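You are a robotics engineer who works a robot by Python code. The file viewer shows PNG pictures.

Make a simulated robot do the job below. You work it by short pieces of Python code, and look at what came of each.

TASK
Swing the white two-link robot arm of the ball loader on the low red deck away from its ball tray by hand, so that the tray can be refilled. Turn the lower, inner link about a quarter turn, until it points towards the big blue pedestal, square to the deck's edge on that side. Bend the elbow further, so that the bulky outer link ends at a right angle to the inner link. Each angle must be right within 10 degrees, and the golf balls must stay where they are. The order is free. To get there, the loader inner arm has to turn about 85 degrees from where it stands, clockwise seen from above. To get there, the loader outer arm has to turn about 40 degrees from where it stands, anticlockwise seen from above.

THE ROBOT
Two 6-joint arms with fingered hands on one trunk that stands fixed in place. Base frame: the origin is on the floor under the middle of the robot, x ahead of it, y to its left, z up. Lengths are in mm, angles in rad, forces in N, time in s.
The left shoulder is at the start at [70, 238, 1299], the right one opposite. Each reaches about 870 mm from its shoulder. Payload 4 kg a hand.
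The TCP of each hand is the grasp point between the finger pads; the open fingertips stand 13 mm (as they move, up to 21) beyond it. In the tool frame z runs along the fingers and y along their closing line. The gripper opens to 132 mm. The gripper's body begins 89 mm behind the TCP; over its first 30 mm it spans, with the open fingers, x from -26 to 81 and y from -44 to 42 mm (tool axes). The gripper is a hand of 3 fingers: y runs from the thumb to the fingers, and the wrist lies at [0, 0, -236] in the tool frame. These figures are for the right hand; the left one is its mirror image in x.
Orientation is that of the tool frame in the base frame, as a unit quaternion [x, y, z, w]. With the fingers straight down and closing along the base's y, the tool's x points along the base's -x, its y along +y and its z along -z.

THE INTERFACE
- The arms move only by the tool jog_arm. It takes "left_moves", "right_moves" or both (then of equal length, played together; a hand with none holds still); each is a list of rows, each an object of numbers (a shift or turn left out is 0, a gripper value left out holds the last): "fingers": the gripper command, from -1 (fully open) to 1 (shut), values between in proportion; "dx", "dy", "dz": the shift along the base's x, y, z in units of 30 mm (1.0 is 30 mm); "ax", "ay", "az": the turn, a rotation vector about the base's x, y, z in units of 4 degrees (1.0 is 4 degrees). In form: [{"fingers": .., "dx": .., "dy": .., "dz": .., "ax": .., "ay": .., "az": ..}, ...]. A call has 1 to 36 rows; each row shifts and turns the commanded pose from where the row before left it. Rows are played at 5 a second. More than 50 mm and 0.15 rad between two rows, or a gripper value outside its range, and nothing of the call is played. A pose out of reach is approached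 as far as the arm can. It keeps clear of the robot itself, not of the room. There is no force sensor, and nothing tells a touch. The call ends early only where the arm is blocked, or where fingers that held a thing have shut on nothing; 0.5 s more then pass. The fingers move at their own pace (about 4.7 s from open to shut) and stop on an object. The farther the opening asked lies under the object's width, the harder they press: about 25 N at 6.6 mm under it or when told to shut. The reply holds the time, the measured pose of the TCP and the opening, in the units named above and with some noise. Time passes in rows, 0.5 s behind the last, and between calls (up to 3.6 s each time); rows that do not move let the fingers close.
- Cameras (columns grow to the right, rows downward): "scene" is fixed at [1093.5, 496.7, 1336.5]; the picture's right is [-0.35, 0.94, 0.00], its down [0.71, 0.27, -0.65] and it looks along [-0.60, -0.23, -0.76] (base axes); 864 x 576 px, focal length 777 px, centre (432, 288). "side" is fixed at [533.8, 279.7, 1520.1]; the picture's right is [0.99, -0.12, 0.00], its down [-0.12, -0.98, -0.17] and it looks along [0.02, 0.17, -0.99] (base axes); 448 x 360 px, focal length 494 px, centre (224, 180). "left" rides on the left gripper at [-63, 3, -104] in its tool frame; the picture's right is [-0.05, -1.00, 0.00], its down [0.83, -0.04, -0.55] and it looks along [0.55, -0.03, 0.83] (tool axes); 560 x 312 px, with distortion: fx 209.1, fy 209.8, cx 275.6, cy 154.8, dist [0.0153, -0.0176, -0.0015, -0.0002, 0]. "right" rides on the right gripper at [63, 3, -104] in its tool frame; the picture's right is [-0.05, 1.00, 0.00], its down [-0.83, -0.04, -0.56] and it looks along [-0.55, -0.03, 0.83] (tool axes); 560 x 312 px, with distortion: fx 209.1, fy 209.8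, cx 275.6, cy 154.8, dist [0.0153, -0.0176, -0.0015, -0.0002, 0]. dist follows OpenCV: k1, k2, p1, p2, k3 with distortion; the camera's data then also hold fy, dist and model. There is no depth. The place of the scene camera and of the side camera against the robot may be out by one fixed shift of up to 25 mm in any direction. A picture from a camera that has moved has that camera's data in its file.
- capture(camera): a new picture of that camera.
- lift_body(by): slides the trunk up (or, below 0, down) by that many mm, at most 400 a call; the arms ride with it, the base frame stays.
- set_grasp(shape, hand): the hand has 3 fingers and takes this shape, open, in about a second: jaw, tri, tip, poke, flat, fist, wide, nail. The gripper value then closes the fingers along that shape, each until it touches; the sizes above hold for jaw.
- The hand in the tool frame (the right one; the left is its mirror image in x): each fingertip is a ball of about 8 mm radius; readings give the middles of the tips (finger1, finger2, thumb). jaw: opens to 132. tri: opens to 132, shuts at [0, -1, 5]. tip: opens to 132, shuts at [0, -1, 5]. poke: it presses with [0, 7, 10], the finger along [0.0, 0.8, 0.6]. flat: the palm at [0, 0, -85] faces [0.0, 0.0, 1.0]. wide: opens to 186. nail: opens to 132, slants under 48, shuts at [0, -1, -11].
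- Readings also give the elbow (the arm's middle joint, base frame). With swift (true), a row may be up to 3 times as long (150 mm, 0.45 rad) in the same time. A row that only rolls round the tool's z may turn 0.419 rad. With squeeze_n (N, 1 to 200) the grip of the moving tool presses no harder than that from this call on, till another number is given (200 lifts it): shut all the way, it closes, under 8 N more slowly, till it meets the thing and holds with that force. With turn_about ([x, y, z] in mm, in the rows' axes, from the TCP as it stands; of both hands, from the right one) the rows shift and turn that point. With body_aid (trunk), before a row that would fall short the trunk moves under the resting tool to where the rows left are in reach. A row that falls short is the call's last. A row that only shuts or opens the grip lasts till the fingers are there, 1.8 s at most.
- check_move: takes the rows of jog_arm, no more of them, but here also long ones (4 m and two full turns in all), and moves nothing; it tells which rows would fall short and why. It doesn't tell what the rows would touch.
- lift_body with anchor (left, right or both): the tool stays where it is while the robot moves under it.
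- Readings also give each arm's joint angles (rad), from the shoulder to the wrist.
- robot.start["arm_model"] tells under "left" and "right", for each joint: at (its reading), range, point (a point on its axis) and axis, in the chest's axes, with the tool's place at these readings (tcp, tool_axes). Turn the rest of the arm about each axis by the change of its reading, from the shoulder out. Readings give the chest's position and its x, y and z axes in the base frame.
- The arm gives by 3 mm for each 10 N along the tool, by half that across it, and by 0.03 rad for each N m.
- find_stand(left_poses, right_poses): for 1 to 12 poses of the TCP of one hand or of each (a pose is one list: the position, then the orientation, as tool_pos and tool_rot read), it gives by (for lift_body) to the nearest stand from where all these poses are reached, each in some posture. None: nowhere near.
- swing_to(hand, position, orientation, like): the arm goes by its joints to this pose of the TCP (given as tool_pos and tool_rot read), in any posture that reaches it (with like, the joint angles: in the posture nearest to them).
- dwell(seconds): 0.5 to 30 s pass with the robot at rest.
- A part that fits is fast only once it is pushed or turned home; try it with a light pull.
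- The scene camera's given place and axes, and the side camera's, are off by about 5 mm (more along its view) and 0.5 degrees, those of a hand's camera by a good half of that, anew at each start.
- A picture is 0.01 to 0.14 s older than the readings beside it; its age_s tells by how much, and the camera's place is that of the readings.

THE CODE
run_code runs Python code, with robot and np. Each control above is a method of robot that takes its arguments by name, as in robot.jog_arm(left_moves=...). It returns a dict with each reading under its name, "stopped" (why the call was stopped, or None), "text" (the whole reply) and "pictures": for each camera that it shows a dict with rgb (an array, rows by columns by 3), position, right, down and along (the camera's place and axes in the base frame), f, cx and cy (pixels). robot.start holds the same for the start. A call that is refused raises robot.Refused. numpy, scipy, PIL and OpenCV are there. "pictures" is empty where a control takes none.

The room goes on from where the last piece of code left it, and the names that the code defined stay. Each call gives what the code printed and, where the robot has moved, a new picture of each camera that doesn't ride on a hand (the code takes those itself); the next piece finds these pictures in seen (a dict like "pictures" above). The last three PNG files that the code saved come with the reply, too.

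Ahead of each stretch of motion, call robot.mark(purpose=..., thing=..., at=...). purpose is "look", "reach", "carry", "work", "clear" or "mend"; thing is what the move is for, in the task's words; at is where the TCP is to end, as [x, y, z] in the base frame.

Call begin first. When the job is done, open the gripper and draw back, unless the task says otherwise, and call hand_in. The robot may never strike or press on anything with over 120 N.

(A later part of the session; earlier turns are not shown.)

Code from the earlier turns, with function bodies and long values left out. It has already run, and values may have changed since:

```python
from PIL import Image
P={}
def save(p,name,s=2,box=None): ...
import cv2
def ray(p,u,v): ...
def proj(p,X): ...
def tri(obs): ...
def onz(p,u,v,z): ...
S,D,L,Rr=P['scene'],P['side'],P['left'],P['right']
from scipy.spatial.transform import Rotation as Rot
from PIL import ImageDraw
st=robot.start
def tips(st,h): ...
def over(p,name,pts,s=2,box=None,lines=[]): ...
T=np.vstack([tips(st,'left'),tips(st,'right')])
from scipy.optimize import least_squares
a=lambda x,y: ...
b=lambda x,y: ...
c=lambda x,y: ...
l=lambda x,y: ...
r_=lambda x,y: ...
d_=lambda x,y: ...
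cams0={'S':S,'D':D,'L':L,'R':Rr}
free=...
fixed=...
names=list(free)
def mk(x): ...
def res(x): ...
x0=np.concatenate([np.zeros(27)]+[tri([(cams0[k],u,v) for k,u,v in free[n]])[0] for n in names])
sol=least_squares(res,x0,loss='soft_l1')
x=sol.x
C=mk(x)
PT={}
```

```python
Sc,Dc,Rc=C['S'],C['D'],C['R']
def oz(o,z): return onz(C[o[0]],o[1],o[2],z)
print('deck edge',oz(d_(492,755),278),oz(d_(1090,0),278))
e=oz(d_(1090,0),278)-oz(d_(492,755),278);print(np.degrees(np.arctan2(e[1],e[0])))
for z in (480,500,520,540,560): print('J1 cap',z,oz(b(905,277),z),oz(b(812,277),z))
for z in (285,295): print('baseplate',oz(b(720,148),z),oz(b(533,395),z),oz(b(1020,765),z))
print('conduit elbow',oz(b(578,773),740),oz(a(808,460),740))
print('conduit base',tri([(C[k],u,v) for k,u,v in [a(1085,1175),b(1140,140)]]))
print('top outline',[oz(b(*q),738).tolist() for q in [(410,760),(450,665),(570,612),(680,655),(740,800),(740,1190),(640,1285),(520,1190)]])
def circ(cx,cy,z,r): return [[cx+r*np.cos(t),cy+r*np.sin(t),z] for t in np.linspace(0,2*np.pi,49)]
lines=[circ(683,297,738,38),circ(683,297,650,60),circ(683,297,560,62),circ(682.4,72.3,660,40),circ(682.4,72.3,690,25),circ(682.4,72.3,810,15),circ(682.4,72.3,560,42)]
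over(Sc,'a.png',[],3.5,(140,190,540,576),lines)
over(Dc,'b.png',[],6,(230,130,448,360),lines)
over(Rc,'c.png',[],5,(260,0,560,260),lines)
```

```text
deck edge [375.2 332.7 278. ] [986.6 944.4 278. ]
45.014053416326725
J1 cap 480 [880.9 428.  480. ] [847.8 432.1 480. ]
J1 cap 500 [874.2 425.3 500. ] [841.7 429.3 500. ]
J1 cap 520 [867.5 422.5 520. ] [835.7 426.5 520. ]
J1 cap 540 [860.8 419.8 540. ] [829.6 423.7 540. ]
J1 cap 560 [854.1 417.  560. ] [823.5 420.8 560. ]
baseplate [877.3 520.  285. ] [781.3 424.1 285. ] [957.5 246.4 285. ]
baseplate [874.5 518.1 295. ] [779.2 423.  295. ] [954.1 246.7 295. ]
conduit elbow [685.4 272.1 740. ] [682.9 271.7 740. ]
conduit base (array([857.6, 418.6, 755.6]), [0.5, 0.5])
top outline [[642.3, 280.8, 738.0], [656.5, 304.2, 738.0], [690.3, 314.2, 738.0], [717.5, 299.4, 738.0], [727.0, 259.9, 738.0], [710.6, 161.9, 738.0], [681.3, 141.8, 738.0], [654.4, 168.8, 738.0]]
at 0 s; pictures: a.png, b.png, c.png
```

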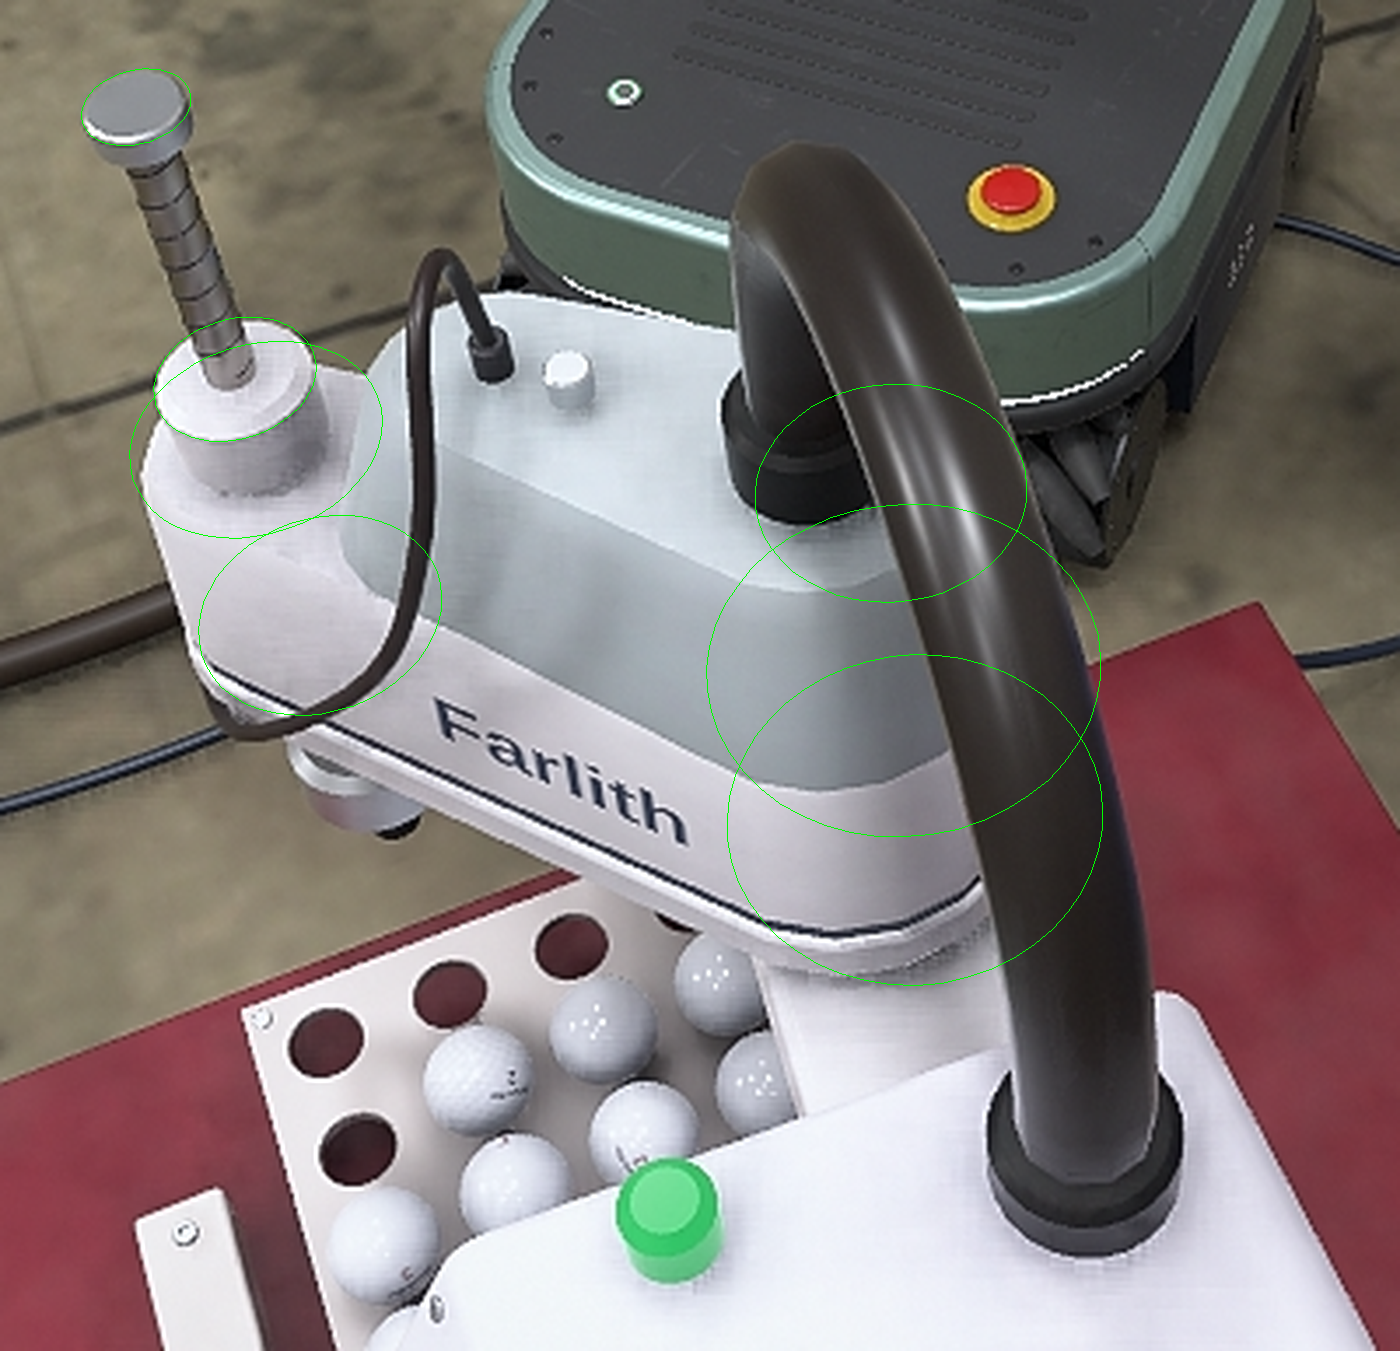

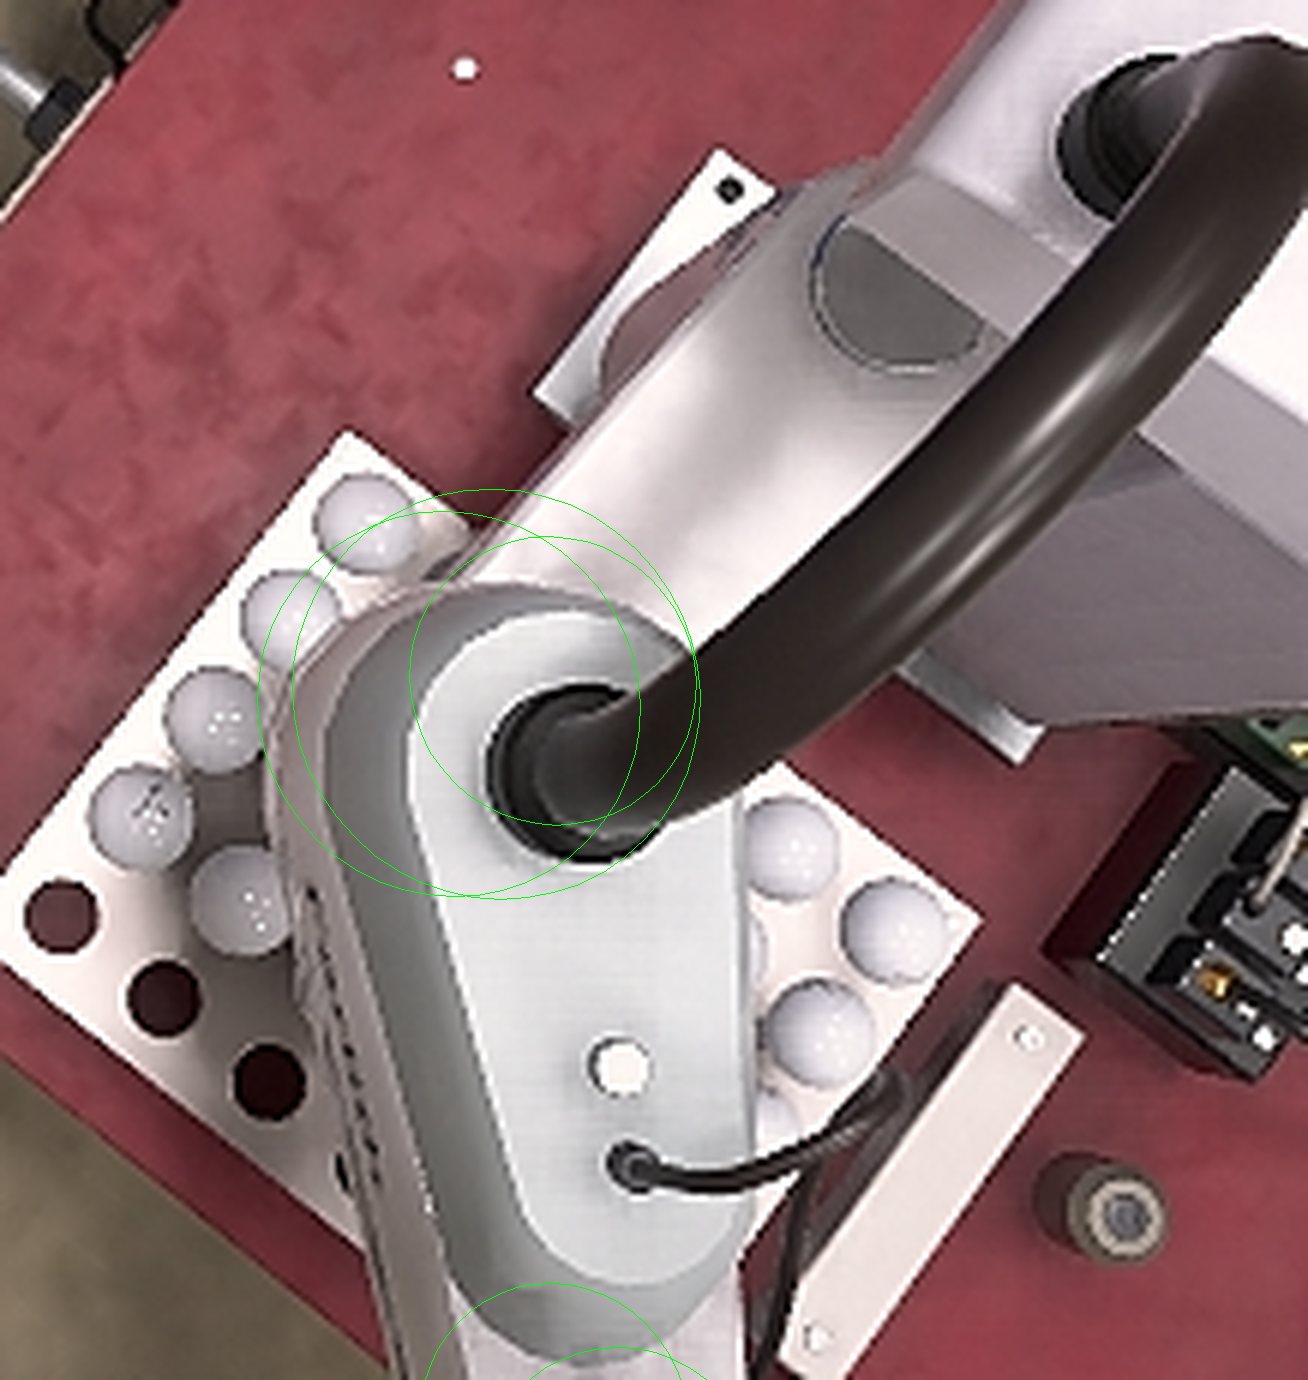

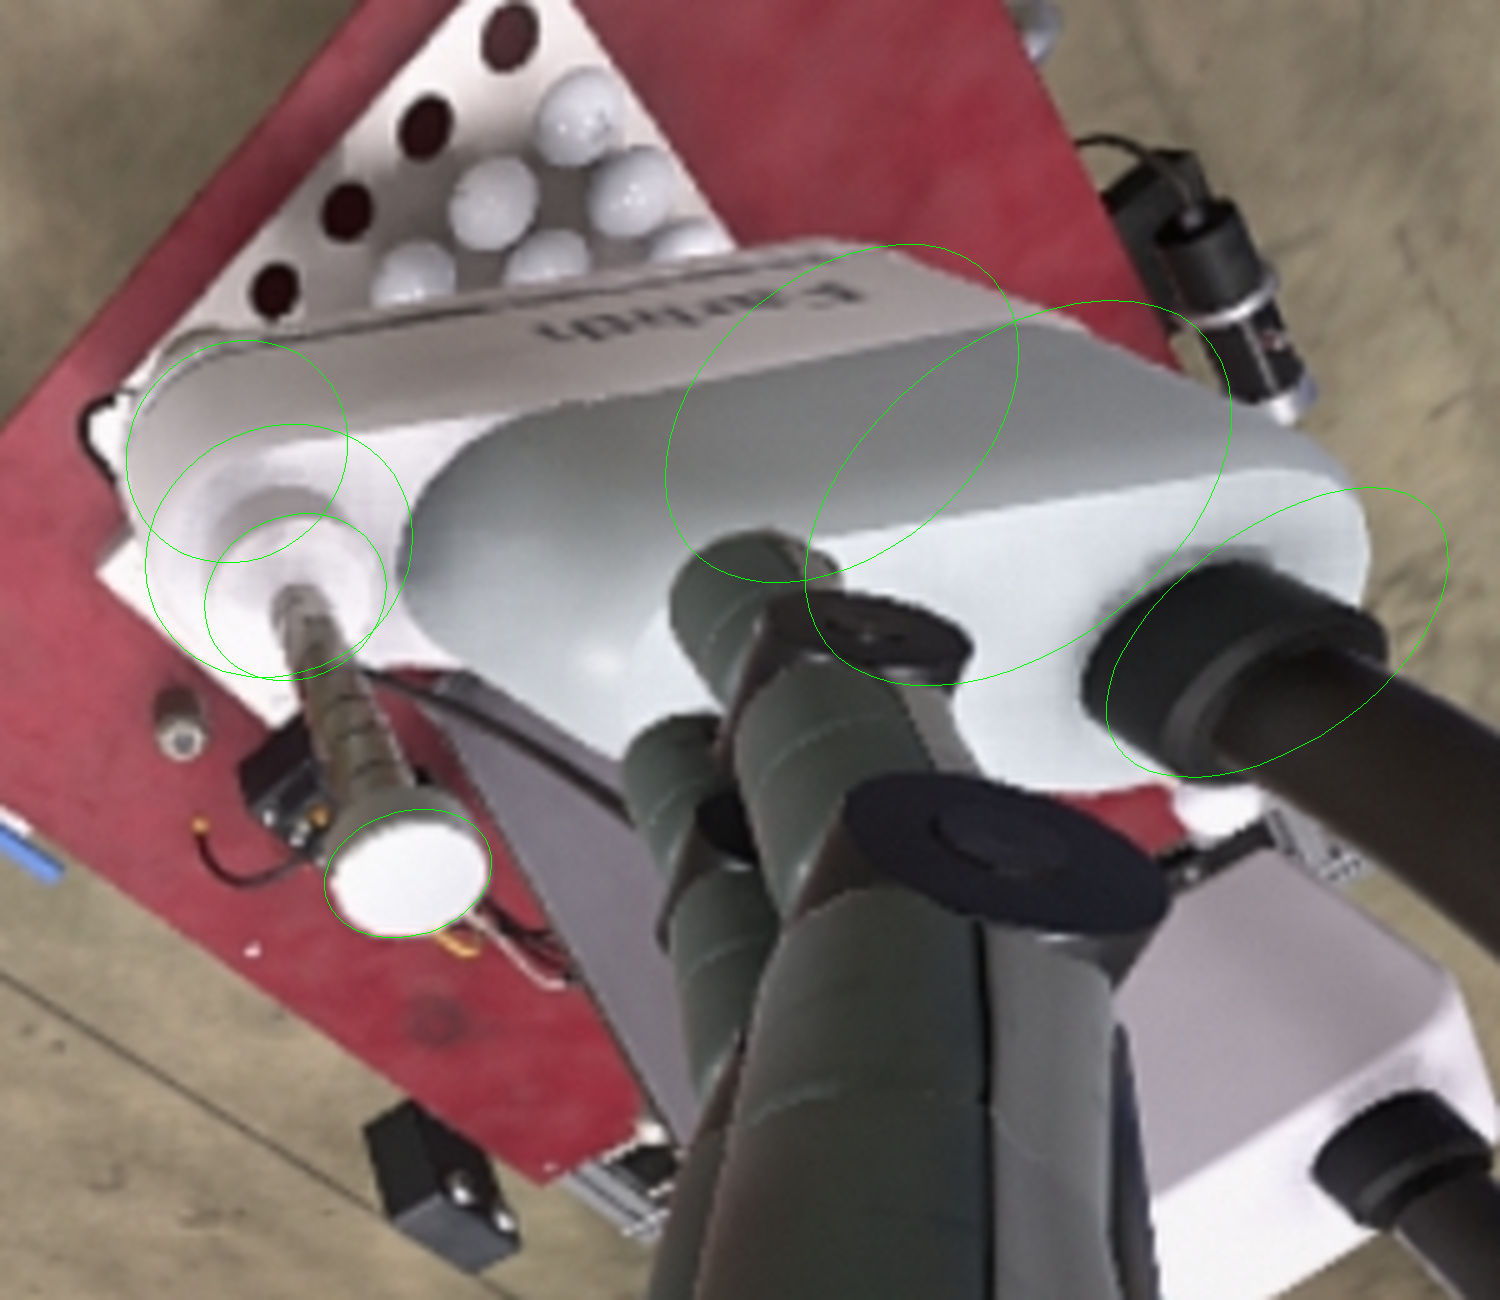

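```python
J1=np.array([855.6,417.0]);L1=225.;L2=200.
def quill(q1,q2):
    a1,a2=np.radians(q1),np.radians(q1+q2)
    return J1+L1*np.array([np.cos(a1),np.sin(a1)])+L2*np.array([np.cos(a2),np.sin(a2)])
print(quill(220,50),quill(135,90))
AM=st['arm_model'];CH=np.array(st['chest position']);CA=np.array(st['chest axes'])
def fk(h,q,dz=0):
    m=AM[h];R=np.eye(3);t=np.zeros(3);pts=[]
    for i in range(7):
        p=np.array(m['point'][i]);ax=np.array(m['axis'][i]);pts.append(R@p+t)
        Ri=Rot.from_rotvec(ax*(q[i]-m['at'][i])).as_matrix()
        t=R@(p-Ri@p)+t;R=R@Ri
    W=lambda p:CA.T@p+CH+[0,0,dz]
    return W(R@np.array(m['tcp'])+t),CA.T@R@np.array(m['tool_axes']).T,[W(p) for p in pts]
idx=[0,1,3,4,5,6]
def ik(h,pos,R,q0,dz=0):
    rg=np.array(AM[h]['range'])[idx]
    def f(y):
        q=np.zeros(7);q[idx]=y;p,Rm,_=fk(h,q,dz)
        return np.r_[p-pos,200*Rot.from_matrix(Rm@R.as_matrix().T).as_rotvec()]
    s=least_squares(f,np.clip(np.array(q0)[idx],rg[:,0]+1e-4,rg[:,1]-1e-4),bounds=(rg[:,0],rg[:,1]))
    q=np.zeros(7);q[idx]=s.x;return q,np.linalg.norm(s.fun)
R0=Rot.from_quat([0,1,0,0])
def ori(tilt,yaw): return Rot.from_euler('z',yaw,degrees=True)*Rot.from_euler('y',-tilt,degrees=True)*R0
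print(fk('left',st['left_joint angles'])[0])
from scipy.spatial.transform import Slerp
for tilt,yaw0,dz in [(90,0,-200),(90,0,-300),(80,0,-200),(80,-10,-200),(70,0,-150),(70,-10,-200),(45,0,-100),(30,0,-150)]:
    q=st['left_joint angles'];print('---',tilt,yaw0,dz)
    p0=np.array(st['left_tool_pos'])+[0,0,0];p1=np.r_[quill(220,50),745];sl=Slerp([0,1],Rot.concatenate([R0,ori(tilt,yaw0)]))
    for s in np.linspace(0,1,13):
        q,e=ik('left',p0+(p1-p0)*s,sl(s),q,dz)
        if round(s*12)%4==0: print('a',round(s,2),q.round(2),round(e,1))
    for s in np.linspace(0,1,13)[1:]:
        q,e=ik('left',np.r_[quill(220-85*s,50+40*s),745],ori(tilt,yaw0-45*s),q,dz)
        if round(s*12)%4==0: print('w',round(s,2),q.round(2),round(e,1),fk('left',q,dz)[2][3].round())
```

```text
[683.2400003   72.37278782] [555.079618   434.67766953]
[308.52235438 384.24363945 827.77134364]
--- 90 0 -200
a 0.0 [-0.15  1.57  0.    2.34  1.47 -1.57  2.35] 27.9
a 0.33 [-0.06  0.49  0.    2.46  0.42 -1.8   1.96] 0.0
a 0.67 [-0.15 -0.35  0.    2.14 -0.16 -0.93  1.34] 0.0
a 1.0 [ 0.14 -0.39  0.    1.29  0.33  0.16  0.86] 0.0
w 0.33 [-0.18  0.01  0.    1.73 -1.43  0.26  3.  ] 2.3 [ 41. 239. 780.]
w 0.67 [-0.25  0.6   0.    1.62 -0.6   0.54  2.71] 0.0 [ 32. 418. 836.]
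w 1.0 [ 0.17  0.74  0.    0.89 -0.68  1.27  2.78] 0.0 [138. 453. 871.]
--- 90 0 -300
a 0.0 [ 0.23  1.57  0.    2.33  1.74 -1.83  2.35] 26.0
a 0.33 [ 0.26  0.71  0.    2.51  0.8  -2.01  2.21] 6.5
a 0.67 [ 0.03 -0.4   0.    2.31 -0.19 -1.27  1.28] 6.4
a 1.0 [ 0.13 -0.4   0.    1.59  0.2  -0.15  0.97] 22.5
w 0.33 [-0.17  0.01  0.    2.04  0.73 -0.39  0.89] 0.0 [ 45. 241. 679.]
w 0.67 [-0.35  0.9   0.    1.92  2.85 -0.28 -0.45] 0.0 [ 30. 489. 803.]
w 1.0 [-0.02  0.97  0.    1.27  2.67 -1.04 -0.21] 0.0 [ 96. 502. 819.]
--- 80 0 -200
a 0.0 [-0.15  1.57  0.    2.34  1.47 -1.57  2.35] 27.9
a 0.33 [ 0.    0.46  0.    2.43  0.43 -1.89  1.93] 0.0
a 0.67 [-0.07 -0.35  0.    2.14 -0.21 -1.12  1.37] 0.0
a 1.0 [ 0.13 -0.4   0.    1.42 -0.62 -0.16  1.8 ] 7.1
w 0.33 [-0.18  0.    0.    1.87  0.74 -0.39  0.83] 0.0 [ 42. 239. 780.]
w 0.67 [-0.28  0.69  0.    1.75  2.13 -0.41  0.04] 0.0 [ 30. 441. 854.]
w 1.0 [ 0.08  0.82  0.    1.08  2.34 -1.12 -0.2 ] 0.0 [118. 471. 884.]
--- 80 -10 -200
a 0.0 [-0.15  1.57  0.    2.34  1.47 -1.57  2.35] 27.9
a 0.33 [-0.02  0.58  0.    2.42  0.57 -1.81  1.98] 0.0
a 0.67 [-0.05 -0.2   0.    2.14  0.   -1.17  1.36] 0.0
a 1.0 [ 0.13 -0.33  0.    1.47  0.26 -0.25  0.97] 0.0
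w 0.33 [-0.14  0.14  0.    1.82  1.1  -0.49  0.6 ] 0.0 [ 56. 284. 782.]
w 0.67 [-0.19  0.72  0.    1.62  2.2  -0.66 -0.03] 0.0 [ 53. 448. 857.]
w 1.0 [ 0.33  0.76  0.    0.78  2.16 -1.45 -0.25] 0.0 [173. 457. 889.]
--- 70 0 -150
a 0.0 [-0.34  1.57  0.    2.32  1.34 -1.41  2.34] 21.7
a 0.33 [-0.06  0.36  0.    2.33  0.33 -1.82  1.83] 0.0
a 0.67 [-0.05 -0.29  0.    2.02 -0.21 -1.15  1.43] 0.0
a 1.0 [ 0.17 -0.4   0.    1.35 -0.65 -0.32  1.84] 0.7
w 0.33 [-0.15 -0.01  0.    1.8   0.52 -0.51  1.01] 0.0 [ 52. 236. 829.]
w 0.67 [-0.24  0.63  0.    1.7   1.67 -0.48  0.4 ] 0.0 [ 38. 426. 891.]
w 1.0 [ 0.12  0.77  0.    1.04  2.11 -1.1  -0.12] 0.0 [127. 462. 927.]
--- 70 -10 -200
a 0.0 [-0.15  1.57  0.    2.34  1.47 -1.57  2.35] 27.9
a 0.33 [ 0.04  0.52  0.    2.39  0.56 -1.91  1.94] 0.0
a 0.67 [ 0.03 -0.2   0.    2.13 -0.04 -1.35  1.38] 0.0
a 1.0 [ 0.17 -0.36  0.    1.54 -0.04 -0.52  1.24] 0.0
w 0.33 [-0.1   0.14  0.    1.91  0.73 -0.7   0.96] 0.0 [ 69. 283. 782.]
w 0.67 [-0.19  0.79  0.    1.72  1.85 -0.63  0.36] 0.0 [ 57. 464. 872.]
w 1.0 [ 0.26  0.81  0.    0.98  2.04 -1.34 -0.08] 0.0 [155. 471. 896.]
--- 45 0 -100
a 0.0 [-0.51  1.57  0.    2.27  1.23 -1.23  2.34] 10.6
a 0.33 [-0.03  0.27  0.    2.16  0.26 -1.85  1.72] 0.0
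a 0.67 [ 0.11 -0.22  0.    1.82 -0.21 -1.41  1.52] 0.0
a 1.0 [ 0.36 -0.37  0.    1.21 -0.47 -0.82  1.74] 0.0
w 0.33 [ 0.02 -0.05  0.    1.74  0.17 -1.01  1.26] 0.0 [107. 220. 881.]
w 0.67 [-0.08  0.53  0.    1.71  0.93 -0.93  1.  ] 0.0 [ 79. 400. 922.]
w 1.0 [ 0.18  0.73  0.    1.17  1.47 -1.12  0.3 ] 0.0 [142. 452. 972.]
--- 30 0 -150
a 0.0 [-0.34  1.57  0.    2.32  1.34 -1.41  2.34] 21.7
a 0.33 [ 0.08  0.36  0.    2.2   0.43 -2.01  1.82] 12.4
a 0.67 [ 0.3  -0.22  0.    1.8  -0.22 -1.75  1.52] 0.0
a 1.0 [ 0.56 -0.36  0.    1.2  -0.38 -1.26  1.71] 0.0
w 0.33 [ 0.22 -0.1   0.    1.77  0.03 -1.49  1.31] 0.0 [170. 206. 846.]
w 0.67 [ 0.11  0.49  0.    1.81  0.72 -1.41  1.19] 0.0 [131. 390. 873.]
w 1.0 [ 0.27  0.75  0.    1.37  1.14 -1.38  0.64] 0.0 [161. 456. 933.]
at 0 s; pictures: none, as the robot has not moved
```

```python
rg=np.array(AM['left']['range'])[idx]
for dz in (0,-80,-140,-200):
  for tilt in (55,62,70):
    for yaw0 in (-15,-22):
        q=np.array([.2,-.3,0,1.3,0.1,-.6,1.2]);Q=[];E=[]
        for s in np.linspace(0,1,9):
            R=ori(tilt,yaw0-40*s)
            q,e=ik('left',np.r_[quill(220-85*s,50+40*s),748]+R.apply([0,0,8]),R,q,dz);Q.append(q);E.append(e)
        Q=np.array(Q);mg=np.minimum(Q[:,idx]-rg[:,0],rg[:,1]-Q[:,idx]).min(0)
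        print(dz,tilt,yaw0,'err',round(max(E),1),'margin',mg.round(2),'min|q6|',abs(Q[:,5]).min().round(2),'step',abs(np.diff(Q,axis=0)).max().round(2))
```

```text
0 55 -15 err 17.9 margin [1.17 0.2  0.15 1.22 0.79 1.83] min|q6| 0.23 step 0.43
0 55 -22 err 29.3 margin [1.23 0.24 0.15 1.28 0.74 2.29] min|q6| 0.3 step 0.66
0 62 -15 err 28.9 margin [1.17 0.21 0.15 1.07 0.76 2.38] min|q6| 0.08 step 0.66
0 62 -22 err 40.7 margin [1.23 0.25 0.15 1.11 0.72 2.37] min|q6| 0.22 step 0.47
0 70 -15 err 42.4 margin [1.19 0.22 0.15 1.41 0.73 0.12] min|q6| 0.28 step 0.88
0 70 -22 err 54.5 margin [1.26 0.27 0.15 0.51 0.68 1.96] min|q6| 0.36 step 0.62
-80 55 -15 err 0.0 margin [1.11 0.15 0.66 1.21 0.7  1.75] min|q6| 0.55 step 0.41
-80 55 -22 err 0.0 margin [1.16 0.2  0.3  1.24 0.56 1.98] min|q6| 0.6 step 0.63
-80 62 -15 err 0.0 margin [1.08 0.16 0.41 1.04 0.63 1.88] min|q6| 0.38 step 0.55
-80 62 -22 err 9.3 margin [1.14 0.21 0.15 1.1  0.54 2.17] min|q6| 0.45 step 0.63
-80 70 -15 err 8.8 margin [1.07 0.18 0.15 0.89 0.56 2.33] min|q6| 0.19 step 0.64
-80 70 -22 err 22.0 margin [1.13 0.23 0.15 0.94 0.51 2.41] min|q6| 0.31 step 0.43
-140 55 -15 err 0.0 margin [1.09 0.11 0.73 1.17 0.7  1.74] min|q6| 0.74 step 0.32
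-140 55 -22 err 0.0 margin [1.15 0.17 0.79 1.19 0.55 1.91] min|q6| 0.79 step 0.38
-140 62 -15 err 0.0 margin [1.05 0.12 0.76 1.   0.68 1.82] min|q6| 0.57 step 0.36
-140 62 -22 err 0.0 margin [1.11 0.18 0.62 1.04 0.5  2.02] min|q6| 0.64 step 0.45
-140 70 -15 err 0.0 margin [1.03 0.14 0.66 0.83 0.6  2.  ] min|q6| 0.38 step 0.43
-140 70 -22 err 0.5 margin [1.09 0.2  0.15 0.9  0.39 2.25] min|q6| 0.47 step 0.78
-200 55 -15 err 0.0 margin [1.09 0.07 0.58 1.11 0.71 1.73] min|q6| 0.9 step 0.33
-200 55 -22 err 0.0 margin [1.15 0.14 0.64 1.12 0.54 1.87] min|q6| 0.96 step 0.32
-200 62 -15 err 0.0 margin [1.04 0.08 0.6  0.94 0.71 1.79] min|q6| 0.75 step 0.37
-200 62 -22 err 0.0 margin [1.1  0.15 0.66 0.98 0.52 1.94] min|q6| 0.81 step 0.36
-200 70 -15 err 0.0 margin [1.   0.1  0.64 0.76 0.68 1.9 ] min|q6| 0.56 step 0.41
-200 70 -22 err 0.0 margin [1.07 0.17 0.71 0.83 0.47 2.08] min|q6| 0.63 step 0.41
at 0 s; pictures: none, as the robot has not moved
```

```python
TILT,YAW=64,-18
Rg=ori(TILT,YAW);Qp=np.array([682.5,72.3,748.])
Pg=Qp+Rg.apply([0,0,8]);Ppre=Qp+Rg.apply([0,0,-70]);print(Pg,Ppre)
def rows_from(poses,fing=None):
    out=[]
    for i,((p0,R0_),(p1,R1_)) in enumerate(zip(poses[:-1],poses[1:])):
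        d=(np.array(p1)-p0)/30;w=np.degrees((R1_*R0_.inv()).as_rotvec())/4
        r=dict(dx=d[0],dy=d[1],dz=d[2],ax=w[0],ay=w[1],az=w[2]);r={k:float(v) for k,v in r.items()}
        if fing is not None:r['fingers']=float(fing if np.isscalar(fing) else fing[i])
        out.append(r)
    return out
def ease(n):
    v=np.minimum(np.minimum(np.arange(1,n+1),np.arange(n,0,-1))/3,1);return np.r_[0,np.cumsum(v)/v.sum()].clip(0,1)
def line(p0,Ra,p1,Rb,n):
    sl=Slerp([0,1],Rot.concatenate([Ra,Rb]));return [(np.array(p0)+(np.array(p1)-p0)*s,sl(s)) for s in ease(n)]
def pose(r,h):return np.array(r[h+'_tool_pos']),Rot.from_quat(r[h+'_tool_rot'])
pl,Rl=pose(st,'left');pr,Rr_=pose(st,'right')
LP=line(pl,Rl,Ppre,Rg,16);RP=line(pr,Rr_,[540,-190,868],Rr_,16)
q=st['left_joint angles'];qr=st['right_joint angles']
for (p,R),(p2,R2) in zip(LP,RP):
    q,e=ik('left',p,R,q);qr,e2=ik('right',p2,R2,qr);print(p.round(),q.round(2),round(e,1),'|',round(e2,1),round(np.linalg.norm(p-p2)))
for dz in (-40,-80,-120,-160):
    q,e=ik('left',Ppre,Rg,q,dz);print(dz,q.round(2),round(e,1))
print(robot.check_move(left_moves=rows_from(LP,0.0),right_moves=rows_from(RP))['text'])
```

```text
[689.33843148  70.07805892 744.49303083] [622.66372458  91.74198443 778.68598028]
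[310. 387. 825.] [-0.43  0.91  0.    2.09  0.8  -1.49  1.97] 0.0 | 3.6 486
[318. 380. 824.] [-0.41  0.86  0.    2.09  0.77 -1.5   1.95] 0.0 | 0.1 478
[333. 366. 822.] [-0.38  0.78  0.    2.1   0.69 -1.5   1.91] 0.0 | 3.6 464
[355. 345. 818.] [-0.34  0.65  0.    2.1   0.59 -1.5   1.84] 0.0 | 10.8 442
[377. 324. 815.] [-0.31  0.53  0.    2.09  0.49 -1.47  1.76] 0.0 | 17.8 421
[399. 303. 812.] [-0.29  0.42  0.    2.07  0.41 -1.42  1.69] 0.0 | 24.6 402
[422. 282. 809.] [-0.27  0.31  0.    2.04  0.33 -1.35  1.61] 0.0 | 31.2 384
[444. 260. 805.] [-0.24  0.22  0.    2.    0.27 -1.27  1.53] 0.0 | 37.6 367
[466. 239. 802.] [-0.22  0.13  0.    1.95  0.23 -1.17  1.46] 0.0 | 43.9 351
[489. 218. 799.] [-0.2   0.06  0.    1.89  0.21 -1.07  1.39] 0.0 | 50.0 338
[511. 197. 795.] [-0.17 -0.01  0.    1.82  0.2  -0.95  1.32] 0.0 | 55.8 326
[533. 176. 792.] [-0.14 -0.06  0.    1.74  0.21 -0.83  1.25] 0.0 | 61.5 317
[556. 155. 789.] [-0.1  -0.1   0.    1.64  0.24 -0.71  1.17] 0.0 | 66.9 311
[578. 134. 785.] [-0.06 -0.13  0.    1.53  0.3  -0.58  1.07] 0.0 | 72.1 307
[600. 113. 782.] [ 0.   -0.16  0.    1.4   0.41 -0.44  0.92] 0.0 | 77.1 305
[615.  99. 780.] [ 0.05 -0.17  0.    1.3   0.54 -0.36  0.77] 0.0 | 80.2 306
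[623.  92. 779.] [ 0.07 -0.18  0.    1.24  0.63 -0.32  0.66] 0.0 | 81.8 307
-40 [ 0.04 -0.2   0.    1.42  0.44 -0.43  0.85] 0.0
-80 [ 0.02 -0.23  0.    1.56  0.33 -0.55  0.95] 0.0
-120 [ 0.01 -0.26  0.    1.69  0.25 -0.67  1.  ] 0.0
-160 [ 0.03 -0.29  0.    1.8   0.19 -0.79  1.04] 0.0
left hand would fall short: row 15, 16 (row 15: the arm would meet the robot's body; short by 8.0 mm and 0.017 rad; the last pose is in reach with the trunk moved by 50.0 mm; with body_aid the robot looks for a place from which the rows are in reach)
right hand would fall short: row 2, 3, 4, 5, 6, 7, 8, 9, 10, 11, 12, 13, 14, 15, 16 (row 2: joint 2, 3 at its end (1 is at the shoulder); short by 12.0 mm and 0.0 rad; another posture of the arm reaches the last pose; with body_aid the robot looks for a place from which the rows are in reach)
left fingertips at the last pose, as now bent (base frame): [[654.0, 157.0, 789.0], [644.0, 161.0, 767.0], [602.0, 17.0, 778.0]]
right fingertips at the last pose, as now bent (base frame): [[525.0, -117.0, 864.0], [549.0, -117.0, 864.0], [537.0, -266.0, 865.0]]
at 0 s; pictures: scene, side
```

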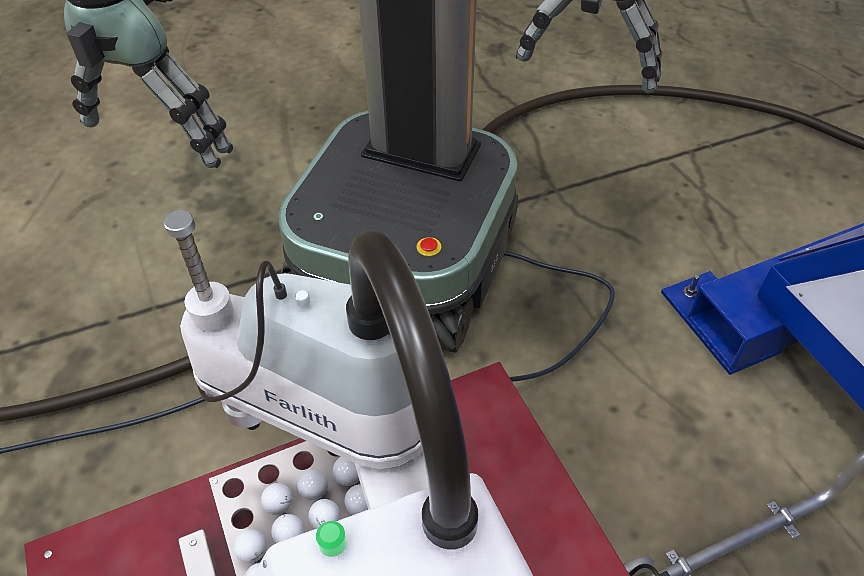

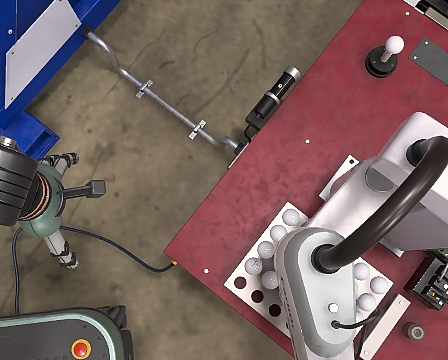

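```python
def work(tilt,yaw0,yaw1,zoff,n=14):
    out=[]
    for s in np.linspace(0,1,n+1):
        R=ori(tilt,yaw0+(yaw1-yaw0)*s);out.append((np.r_[quill(220-85*s,50+40*s),748+zoff]+R.apply([0,0,8]),R))
    return out
# right arm: swing outwards at constant elbow
def rpath(n,dq2=0.42):
    out=[];q0=np.array(st['right_joint angles']);w0=fk('right',q0)[2][5]
    for s in ease(n):
        q=q0.copy();q[1]+=dq2*s;q[0]+=0.03*s
        out.append((pr+fk('right',q)[2][5]-w0,Rr_))
    return out
print(rpath(12)[-1][0])
for tilt,yaw0,yaw1,dz in [(64,-18,-58,-160),(64,-30,-60,-160),(64,-40,-65,-160),(55,-30,-65,-160),(55,-30,-65,-100),(60,-35,-65,-220)]:
    W=work(tilt,yaw0,yaw1,-dz);Rg=W[0][1];Ppre=W[0][0]+Rg.apply([0,0,-70])
    LP=line(pl,Rl,Ppre,Rg,16)+line(Ppre,Rg,W[0][0],Rg,3)[1:]+W[1:]
    RP=rpath(12);RP+= [RP[-1]]*(len(LP)-len(RP))
    print(tilt,yaw0,yaw1,dz);print('\n'.join(t for t in robot.check_move(left_moves=rows_from(LP,0.0),right_moves=rows_from(RP))['text'].split('\n') if 'fingertips' not in t))
```

```text
[ 676.26189622 -244.88602419  855.57268696]
64 -18 -58 -160
left hand would fall short: row 13, 14, 15, 16, 18, 19, 28, 29, 30 (row 13: the arm would meet the robot's body; short by 30.0 mm and 0.07 rad; another posture of the arm reaches the last pose; with body_aid the robot looks for a place from which the rows are in reach)
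64 -30 -60 -160
every row is in reach
64 -40 -65 -160
every row is in reach
55 -30 -65 -160
left hand would fall short: row 18, 19 (row 18: the arm would meet the robot's body; short by 25.0 mm and 0.0 rad; another posture of the arm reaches the last pose; with body_aid the robot looks for a place from which the rows are in reach)
55 -30 -65 -100
every row is in reach
60 -35 -65 -220
every row is in reach
at 0 s; pictures: scene, side
```

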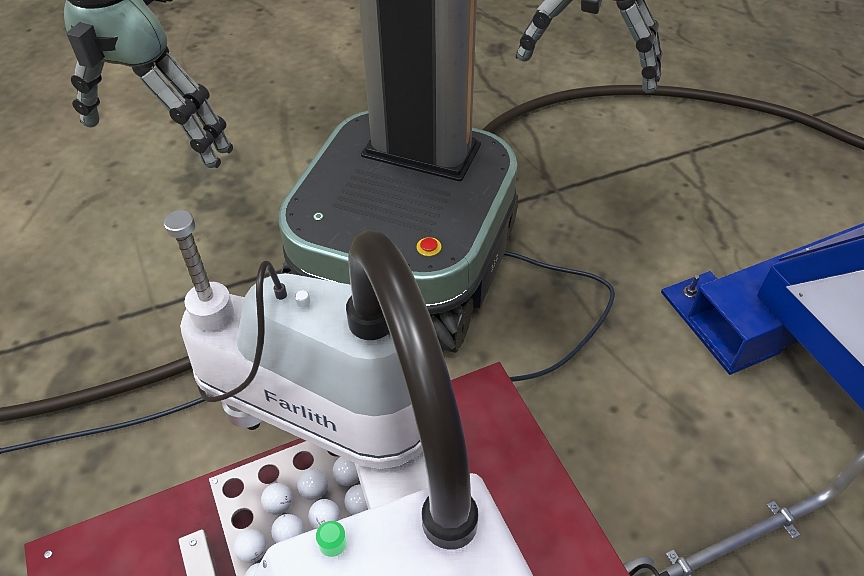

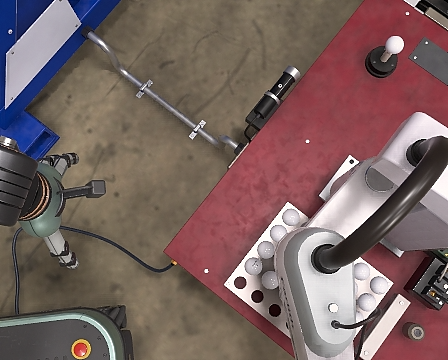

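```python
TILT,YAW0,YAW1,DZ=62,-33,-63,-150
Rg=ori(TILT,YAW0);Qp=np.array([682.5,72.3,755.])
Pg=Qp+Rg.apply([0,0,8]);Ppre=Qp+Rg.apply([0,0,-75]);print(Pg,Ppre)
LP=line(pl,Rl,Ppre,Rg,16);RP=rpath(12,0.32);RP+=[RP[-1]]*(len(LP)-len(RP));print(RP[-1][0])
print(robot.check_move(left_moves=rows_from(LP,0.2),right_moves=rows_from(RP))['text'])
q=st['left_joint angles']
for p,R in LP: q,e=ik('left',p,R,q)
print(q.round(2),e)
for dz in (-50,-100,-150):
    q,e=ik('left',Ppre,Rg,q,dz);print(dz,q.round(2),round(e,1))
for p,R in work(TILT,YAW0,YAW1,7,8):
    q,e=ik('left',p,R,q,DZ);print(p.round(),q.round(2),round(e,1),fk('left',q,DZ)[2][3].round(),fk('left',q,DZ)[2][5].round())
```

```text
[688.42401727  68.4528982  751.2442275 ] [626.96233806 108.36657937 790.21036721]
[ 674.07908082 -181.22287509  856.43007743]
every row is in reach
left fingertips at the last pose, as now bent (base frame): [[675.0, 163.0, 799.0], [666.0, 169.0, 778.0], [588.0, 42.0, 789.0]]
right fingertips at the last pose, as now bent (base frame): [[660.0, -109.0, 853.0], [684.0, -109.0, 853.0], [672.0, -258.0, 854.0]]
[ 0.15 -0.03  0.    1.24  0.93 -0.61  0.41] 7.776786829735883e-13
-50 [ 0.12 -0.04  0.    1.44  0.77 -0.72  0.62] 0.0
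-100 [ 0.11 -0.05  0.    1.6   0.66 -0.84  0.76] 0.0
-150 [ 0.13 -0.05  0.    1.74  0.58 -0.97  0.88] 0.0
[689.  69. 751.] [ 0.32 -0.13  0.    1.36  0.57 -0.8   0.76] 0.0 [198. 195. 858.] [514. 182. 862.]
[646. 103. 751.] [ 0.2  -0.03  0.    1.53  0.72 -0.9   0.71] 0.0 [162. 229. 842.] [478. 228. 862.]
[609. 144. 751.] [ 0.11  0.13  0.    1.63  0.9  -0.94  0.67] 0.0 [134. 278. 838.] [450. 279. 862.]
[580. 189. 751.] [ 0.05  0.31  0.    1.67  1.13 -0.95  0.61] 0.0 [114. 335. 847.] [430. 334. 862.]
[559. 237. 751.] [ 0.01  0.49  0.    1.64  1.38 -0.96  0.49] 0.0 [103. 387. 867.] [419. 392. 862.]
[547. 286. 751.] [ 0.01  0.63  0.    1.54  1.62 -1.    0.33] 0.0 [103. 426. 891.] [417. 450. 862.]
[543. 336. 751.] [ 0.07  0.71  0.    1.37  1.78 -1.12  0.16] 0.0 [117. 447. 910.] [424. 507. 862.]
[547. 383. 751.] [ 0.21  0.73  0.    1.12  1.82 -1.3  -0.  ] 0.0 [149. 452. 924.] [440. 563. 862.]
[558. 428. 751.] [ 0.48  0.71  0.    0.72  1.71 -1.52 -0.2 ] 0.0 [209. 447. 949.] [464. 614. 862.]
at 0 s; pictures: scene, side
```

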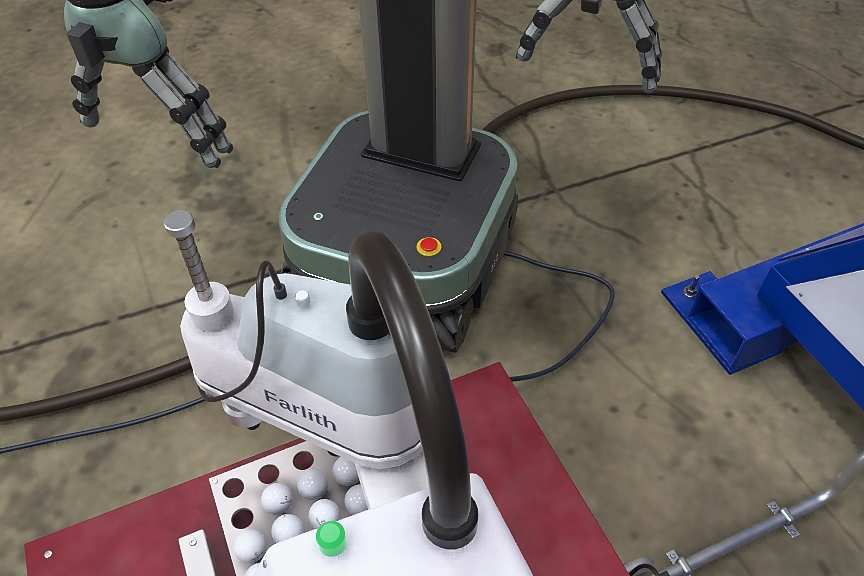

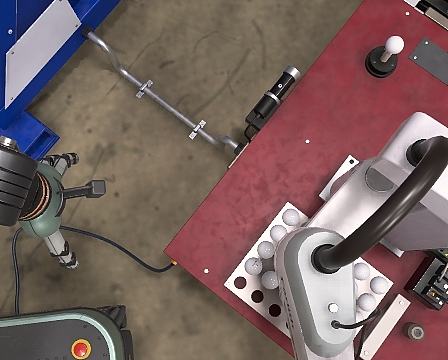

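```python
robot.mark(purpose='reach',thing='loader outer arm',at=Ppre.round().tolist())
r=robot.jog_arm(left_moves=rows_from(LP,0.2),right_moves=rows_from(RP));print(r['text'])
if r['stopped'] is None and np.linalg.norm(np.array(r['left_tool_pos'])-Ppre)<10:
    r=robot.lift_body(by=DZ,anchor='left');print(r['text'])
def fixL(p): return p
pL=robot.capture(camera='left')['pictures']['left']
over(pL,'a.png',[PT['cap'],PT['collar'],PT['button'],PT['gland'],Qp],2.5,None,[circ(682.4,72.3,810,15),circ(682.4,72.3,690,24)])
```

```text
clock: 4.2
left_tool_pos: [625.5, 106.6, 789.7]
left_tool_rot: [0.241, 0.821, -0.145, 0.496]
left_grip_width: 52.6
left_shape: jaw
left_fingertips: [[-11.4, 33.6, 4.7], [12.0, 33.5, 6.0], [0.0, -35.6, 4.4]]
left_joint angles: [0.131, -0.04, 0.0, 1.269, 0.92, -0.609, 0.422]
left_elbow: [140.7, 227.2, 986.6]
right_tool_pos: [674.7, -181.1, 857.7]
right_tool_rot: [-0.001, 1.0, -0.001, -0.002]
right_grip_width: 131.9
right_shape: jaw
right_fingertips: [[12.0, 74.0, 4.4], [-12.0, 74.6, 4.6], [-0.1, -74.6, 4.1]]
right_joint angles: [1.098, -0.087, 0.0, 0.3, -0.042, -1.4, -1.485]
right_elbow: [366.3, -212.5, 1179.4]
left joints allow a turn about the tool's z of: [3.316, -2.618]
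right joints allow a turn about the tool's z of: [4.363, -1.396]
trunk travel left (down, up): [-745.0, 195.0]
chest position: [4.6, 0.2, 1297.6]
chest axes: [[1.0, 0.0, -0.0031], [0.0, 1.0, -0.0001], [0.0031, 0.0001, 1.0]]
clock: 6.9
left_tool_pos: [623.6, 106.3, 790.4]
left_tool_rot: [0.243, 0.822, -0.146, 0.494]
left_grip_width: 52.6
left_shape: jaw
left_fingertips: [[-11.4, 33.6, 4.7], [12.0, 33.5, 6.0], [0.0, -35.6, 4.4]]
left_joint angles: [0.119, -0.059, 0.0, 1.765, 0.569, -0.979, 0.881]
left_elbow: [139.0, 220.7, 832.3]
right_tool_pos: [675.4, -182.2, 708.8]
right_tool_rot: [-0.001, 1.0, -0.001, -0.001]
right_grip_width: 131.9
right_shape: jaw
right_fingertips: [[12.0, 74.0, 4.4], [-12.0, 74.6, 4.6], [-0.1, -74.6, 4.1]]
right_joint angles: [1.101, -0.089, 0.0, 0.293, -0.042, -1.395, -1.484]
right_elbow: [365.8, -210.5, 1032.7]
trunk travel left (down, up): [-595.0, 345.0]
chest position: [4.1, -0.8, 1149.7]
chest axes: [[1.0, 0.0, -0.0031], [0.0, 1.0, 0.0], [0.0031, 0.0, 1.0]]
at 7 s; pictures: scene, side, a.png
```

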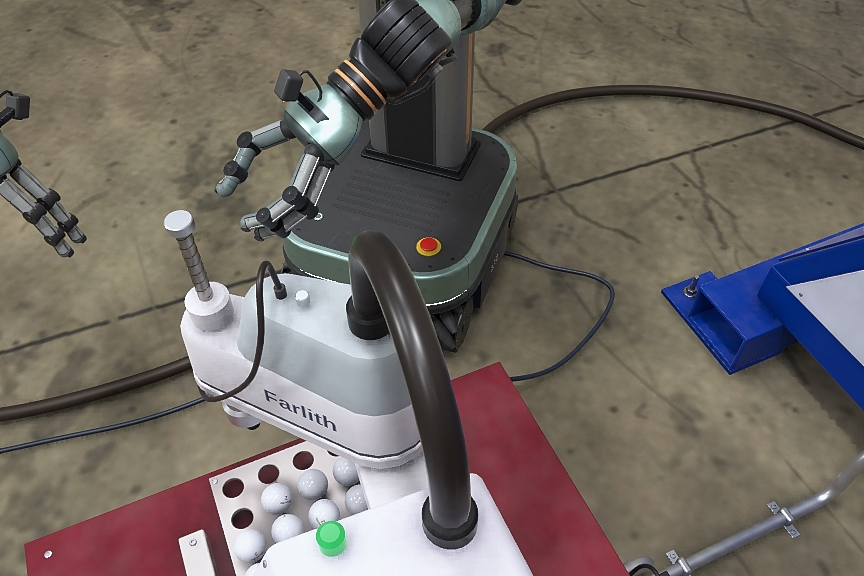

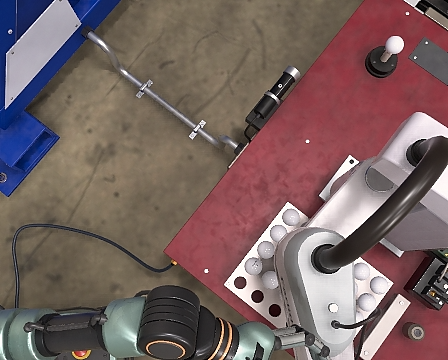

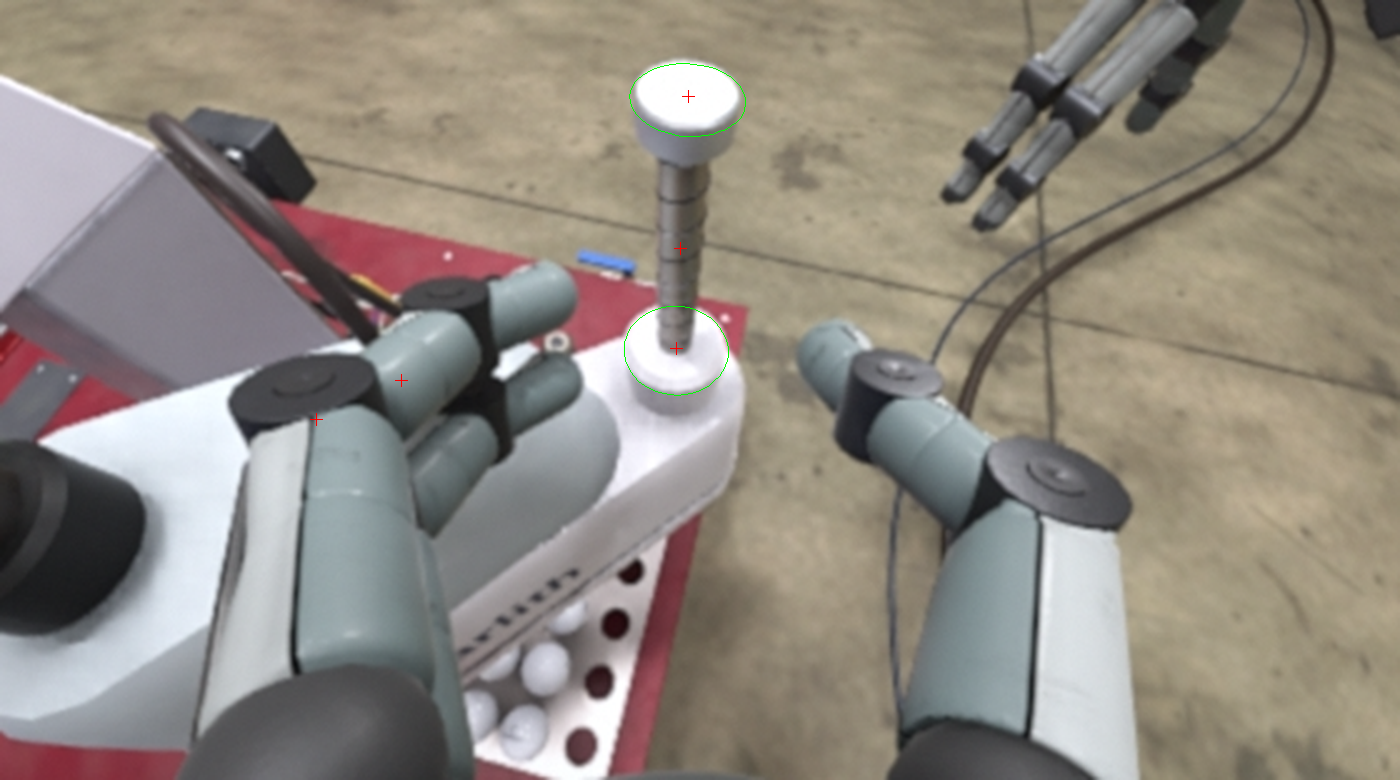

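```python
p_,R_=pose(r,'left')
def ontool(p,u,v,x,p_,R_):
    o,d=ray(p,u,v);o=R_.inv().apply(o-p_);d=R_.inv().apply(d);return (o+d*(x-o[0])/d[0]).round(1)
for n,(u,v,x_) in dict(tip=(542,296,-11.4),dip=(446,291,-22),pip=(305,379,-23),ttip=(833,355,0),tdip=(897,372,-11),tpip=(1057,476,-12)).items():
    print(n,ontool(pL,u/2.5,v/2.5,x_,p_,R_))
print(tri([(pL,688/2.5,95/2.5),(Sc,178.9,220),(Rc,341.6,175.6)]))
print('cable top',tri([(pL,165/2.5,125/2.5),(Sc,140+435/3.5,190+262/3.5)]))
```

```text
tip [-11.4  35.2   8.3]
dip [-22.   46.1 -14.7]
pip [-23.   52.1 -46.1]
ttip [  0.  -34.5   7.1]
tdip [-11.  -38.9 -17.9]
tpip [-12.  -52.6 -47. ]
(array([682.4,  72.3, 810.7]), [0.2, 0.1, 0.2])
cable top (array([711.9, 182.8, 819.9]), [1.5, 1.5])
at 7 s; pictures: none, as the robot has not moved
```

```python
Pg=Qp+Rg.apply([0,0,9])
robot.mark(purpose='reach',thing='loader outer arm',at=Pg.round().tolist())
p_,R_=pose(r,'left')
rows=rows_from(line(p_,Rg,Pg,Rg,7),np.linspace(0.2,0.5,7))
r=robot.jog_arm(left_moves=rows);print(r['text'])
p_,R_=pose(r,'left');print(Pg-p_)
if r['stopped'] is None and np.linalg.norm(Pg-p_)<7:
    e=Pg-p_ if np.linalg.norm(Pg-p_)>1.5 else np.zeros(3)
    r=robot.jog_arm(left_moves=[dict(dx=e[0]/30,dy=e[1]/30,dz=e[2]/30,fingers=0.65),dict(fingers=1.0)]);print(r['text'])
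pL=robot.capture(camera='left')['pictures']['left']
over(pL,'a.png',[PT['cap'],PT['collar'],PT['button'],PT['gland'],Qp],2.5,None,[circ(682.4,72.3,690,24)])
```

```text
clock: 8.7
left_tool_pos: [689.1, 68.8, 751.4]
left_tool_rot: [0.243, 0.821, -0.147, 0.494]
left_grip_width: 33.3
left_shape: jaw
left_fingertips: [[-11.5, 26.0, 5.9], [12.4, 25.1, 5.7], [-0.5, -24.8, 3.8]]
left_joint angles: [0.311, -0.136, 0.0, 1.377, 0.567, -0.805, 0.766]
left_elbow: [196.2, 194.5, 856.5]
right_tool_pos: [675.5, -182.3, 708.5]
right_tool_rot: [-0.001, 1.0, -0.001, -0.002]
right_grip_width: 131.9
right_shape: jaw
right_fingertips: [[12.0, 74.0, 4.4], [-12.0, 74.6, 4.6], [-0.1, -74.6, 4.1]]
right_joint angles: [1.103, -0.089, 0.0, 0.286, -0.042, -1.391, -1.484]
right_elbow: [368.7, -209.0, 1033.5]
left joints allow a turn about the tool's z of: [3.665, -2.269]
trunk travel left (down, up): [-595.0, 345.0]
chest position: [4.4, -0.9, 1150.0]
chest axes: [[1.0, 0.0, -0.0034], [0.0, 1.0, 0.0001], [0.0034, -0.0001, 1.0]]
[ 0.06451943 -0.82798952 -0.62524407]
clock: 10.8
left_tool_pos: [690.9, 67.2, 750.8]
left_tool_rot: [0.244, 0.821, -0.148, 0.494]
left_grip_width: 1.4
left_shape: jaw
left_fingertips: [[-11.9, 0.1, 1.1], [11.8, 1.6, 1.6], [-0.6, -3.8, 1.4]]
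left_joint angles: [0.312, -0.138, 0.0, 1.375, 0.565, -0.803, 0.764]
left_elbow: [196.2, 194.5, 856.5]
right_tool_pos: [675.7, -182.7, 708.5]
right_tool_rot: [-0.001, 1.0, 0.0, -0.002]
right_grip_width: 131.9
right_shape: jaw
right_fingertips: [[12.0, 74.0, 4.4], [-12.0, 74.6, 4.6], [-0.1, -74.6, 4.1]]
right_joint angles: [1.103, -0.089, 0.0, 0.288, -0.042, -1.391, -1.484]
right_elbow: [368.8, -207.5, 1031.5]
left joints allow a turn about the tool's z of: [3.665, -2.269]
trunk travel left (down, up): [-595.0, 345.0]
chest position: [4.6, -1.3, 1149.9]
chest axes: [[1.0, -0.0002, -0.0035], [0.0002, 1.0, 0.0003], [0.0035, -0.0003, 1.0]]
at 11 s; pictures: scene, side, a.png
```

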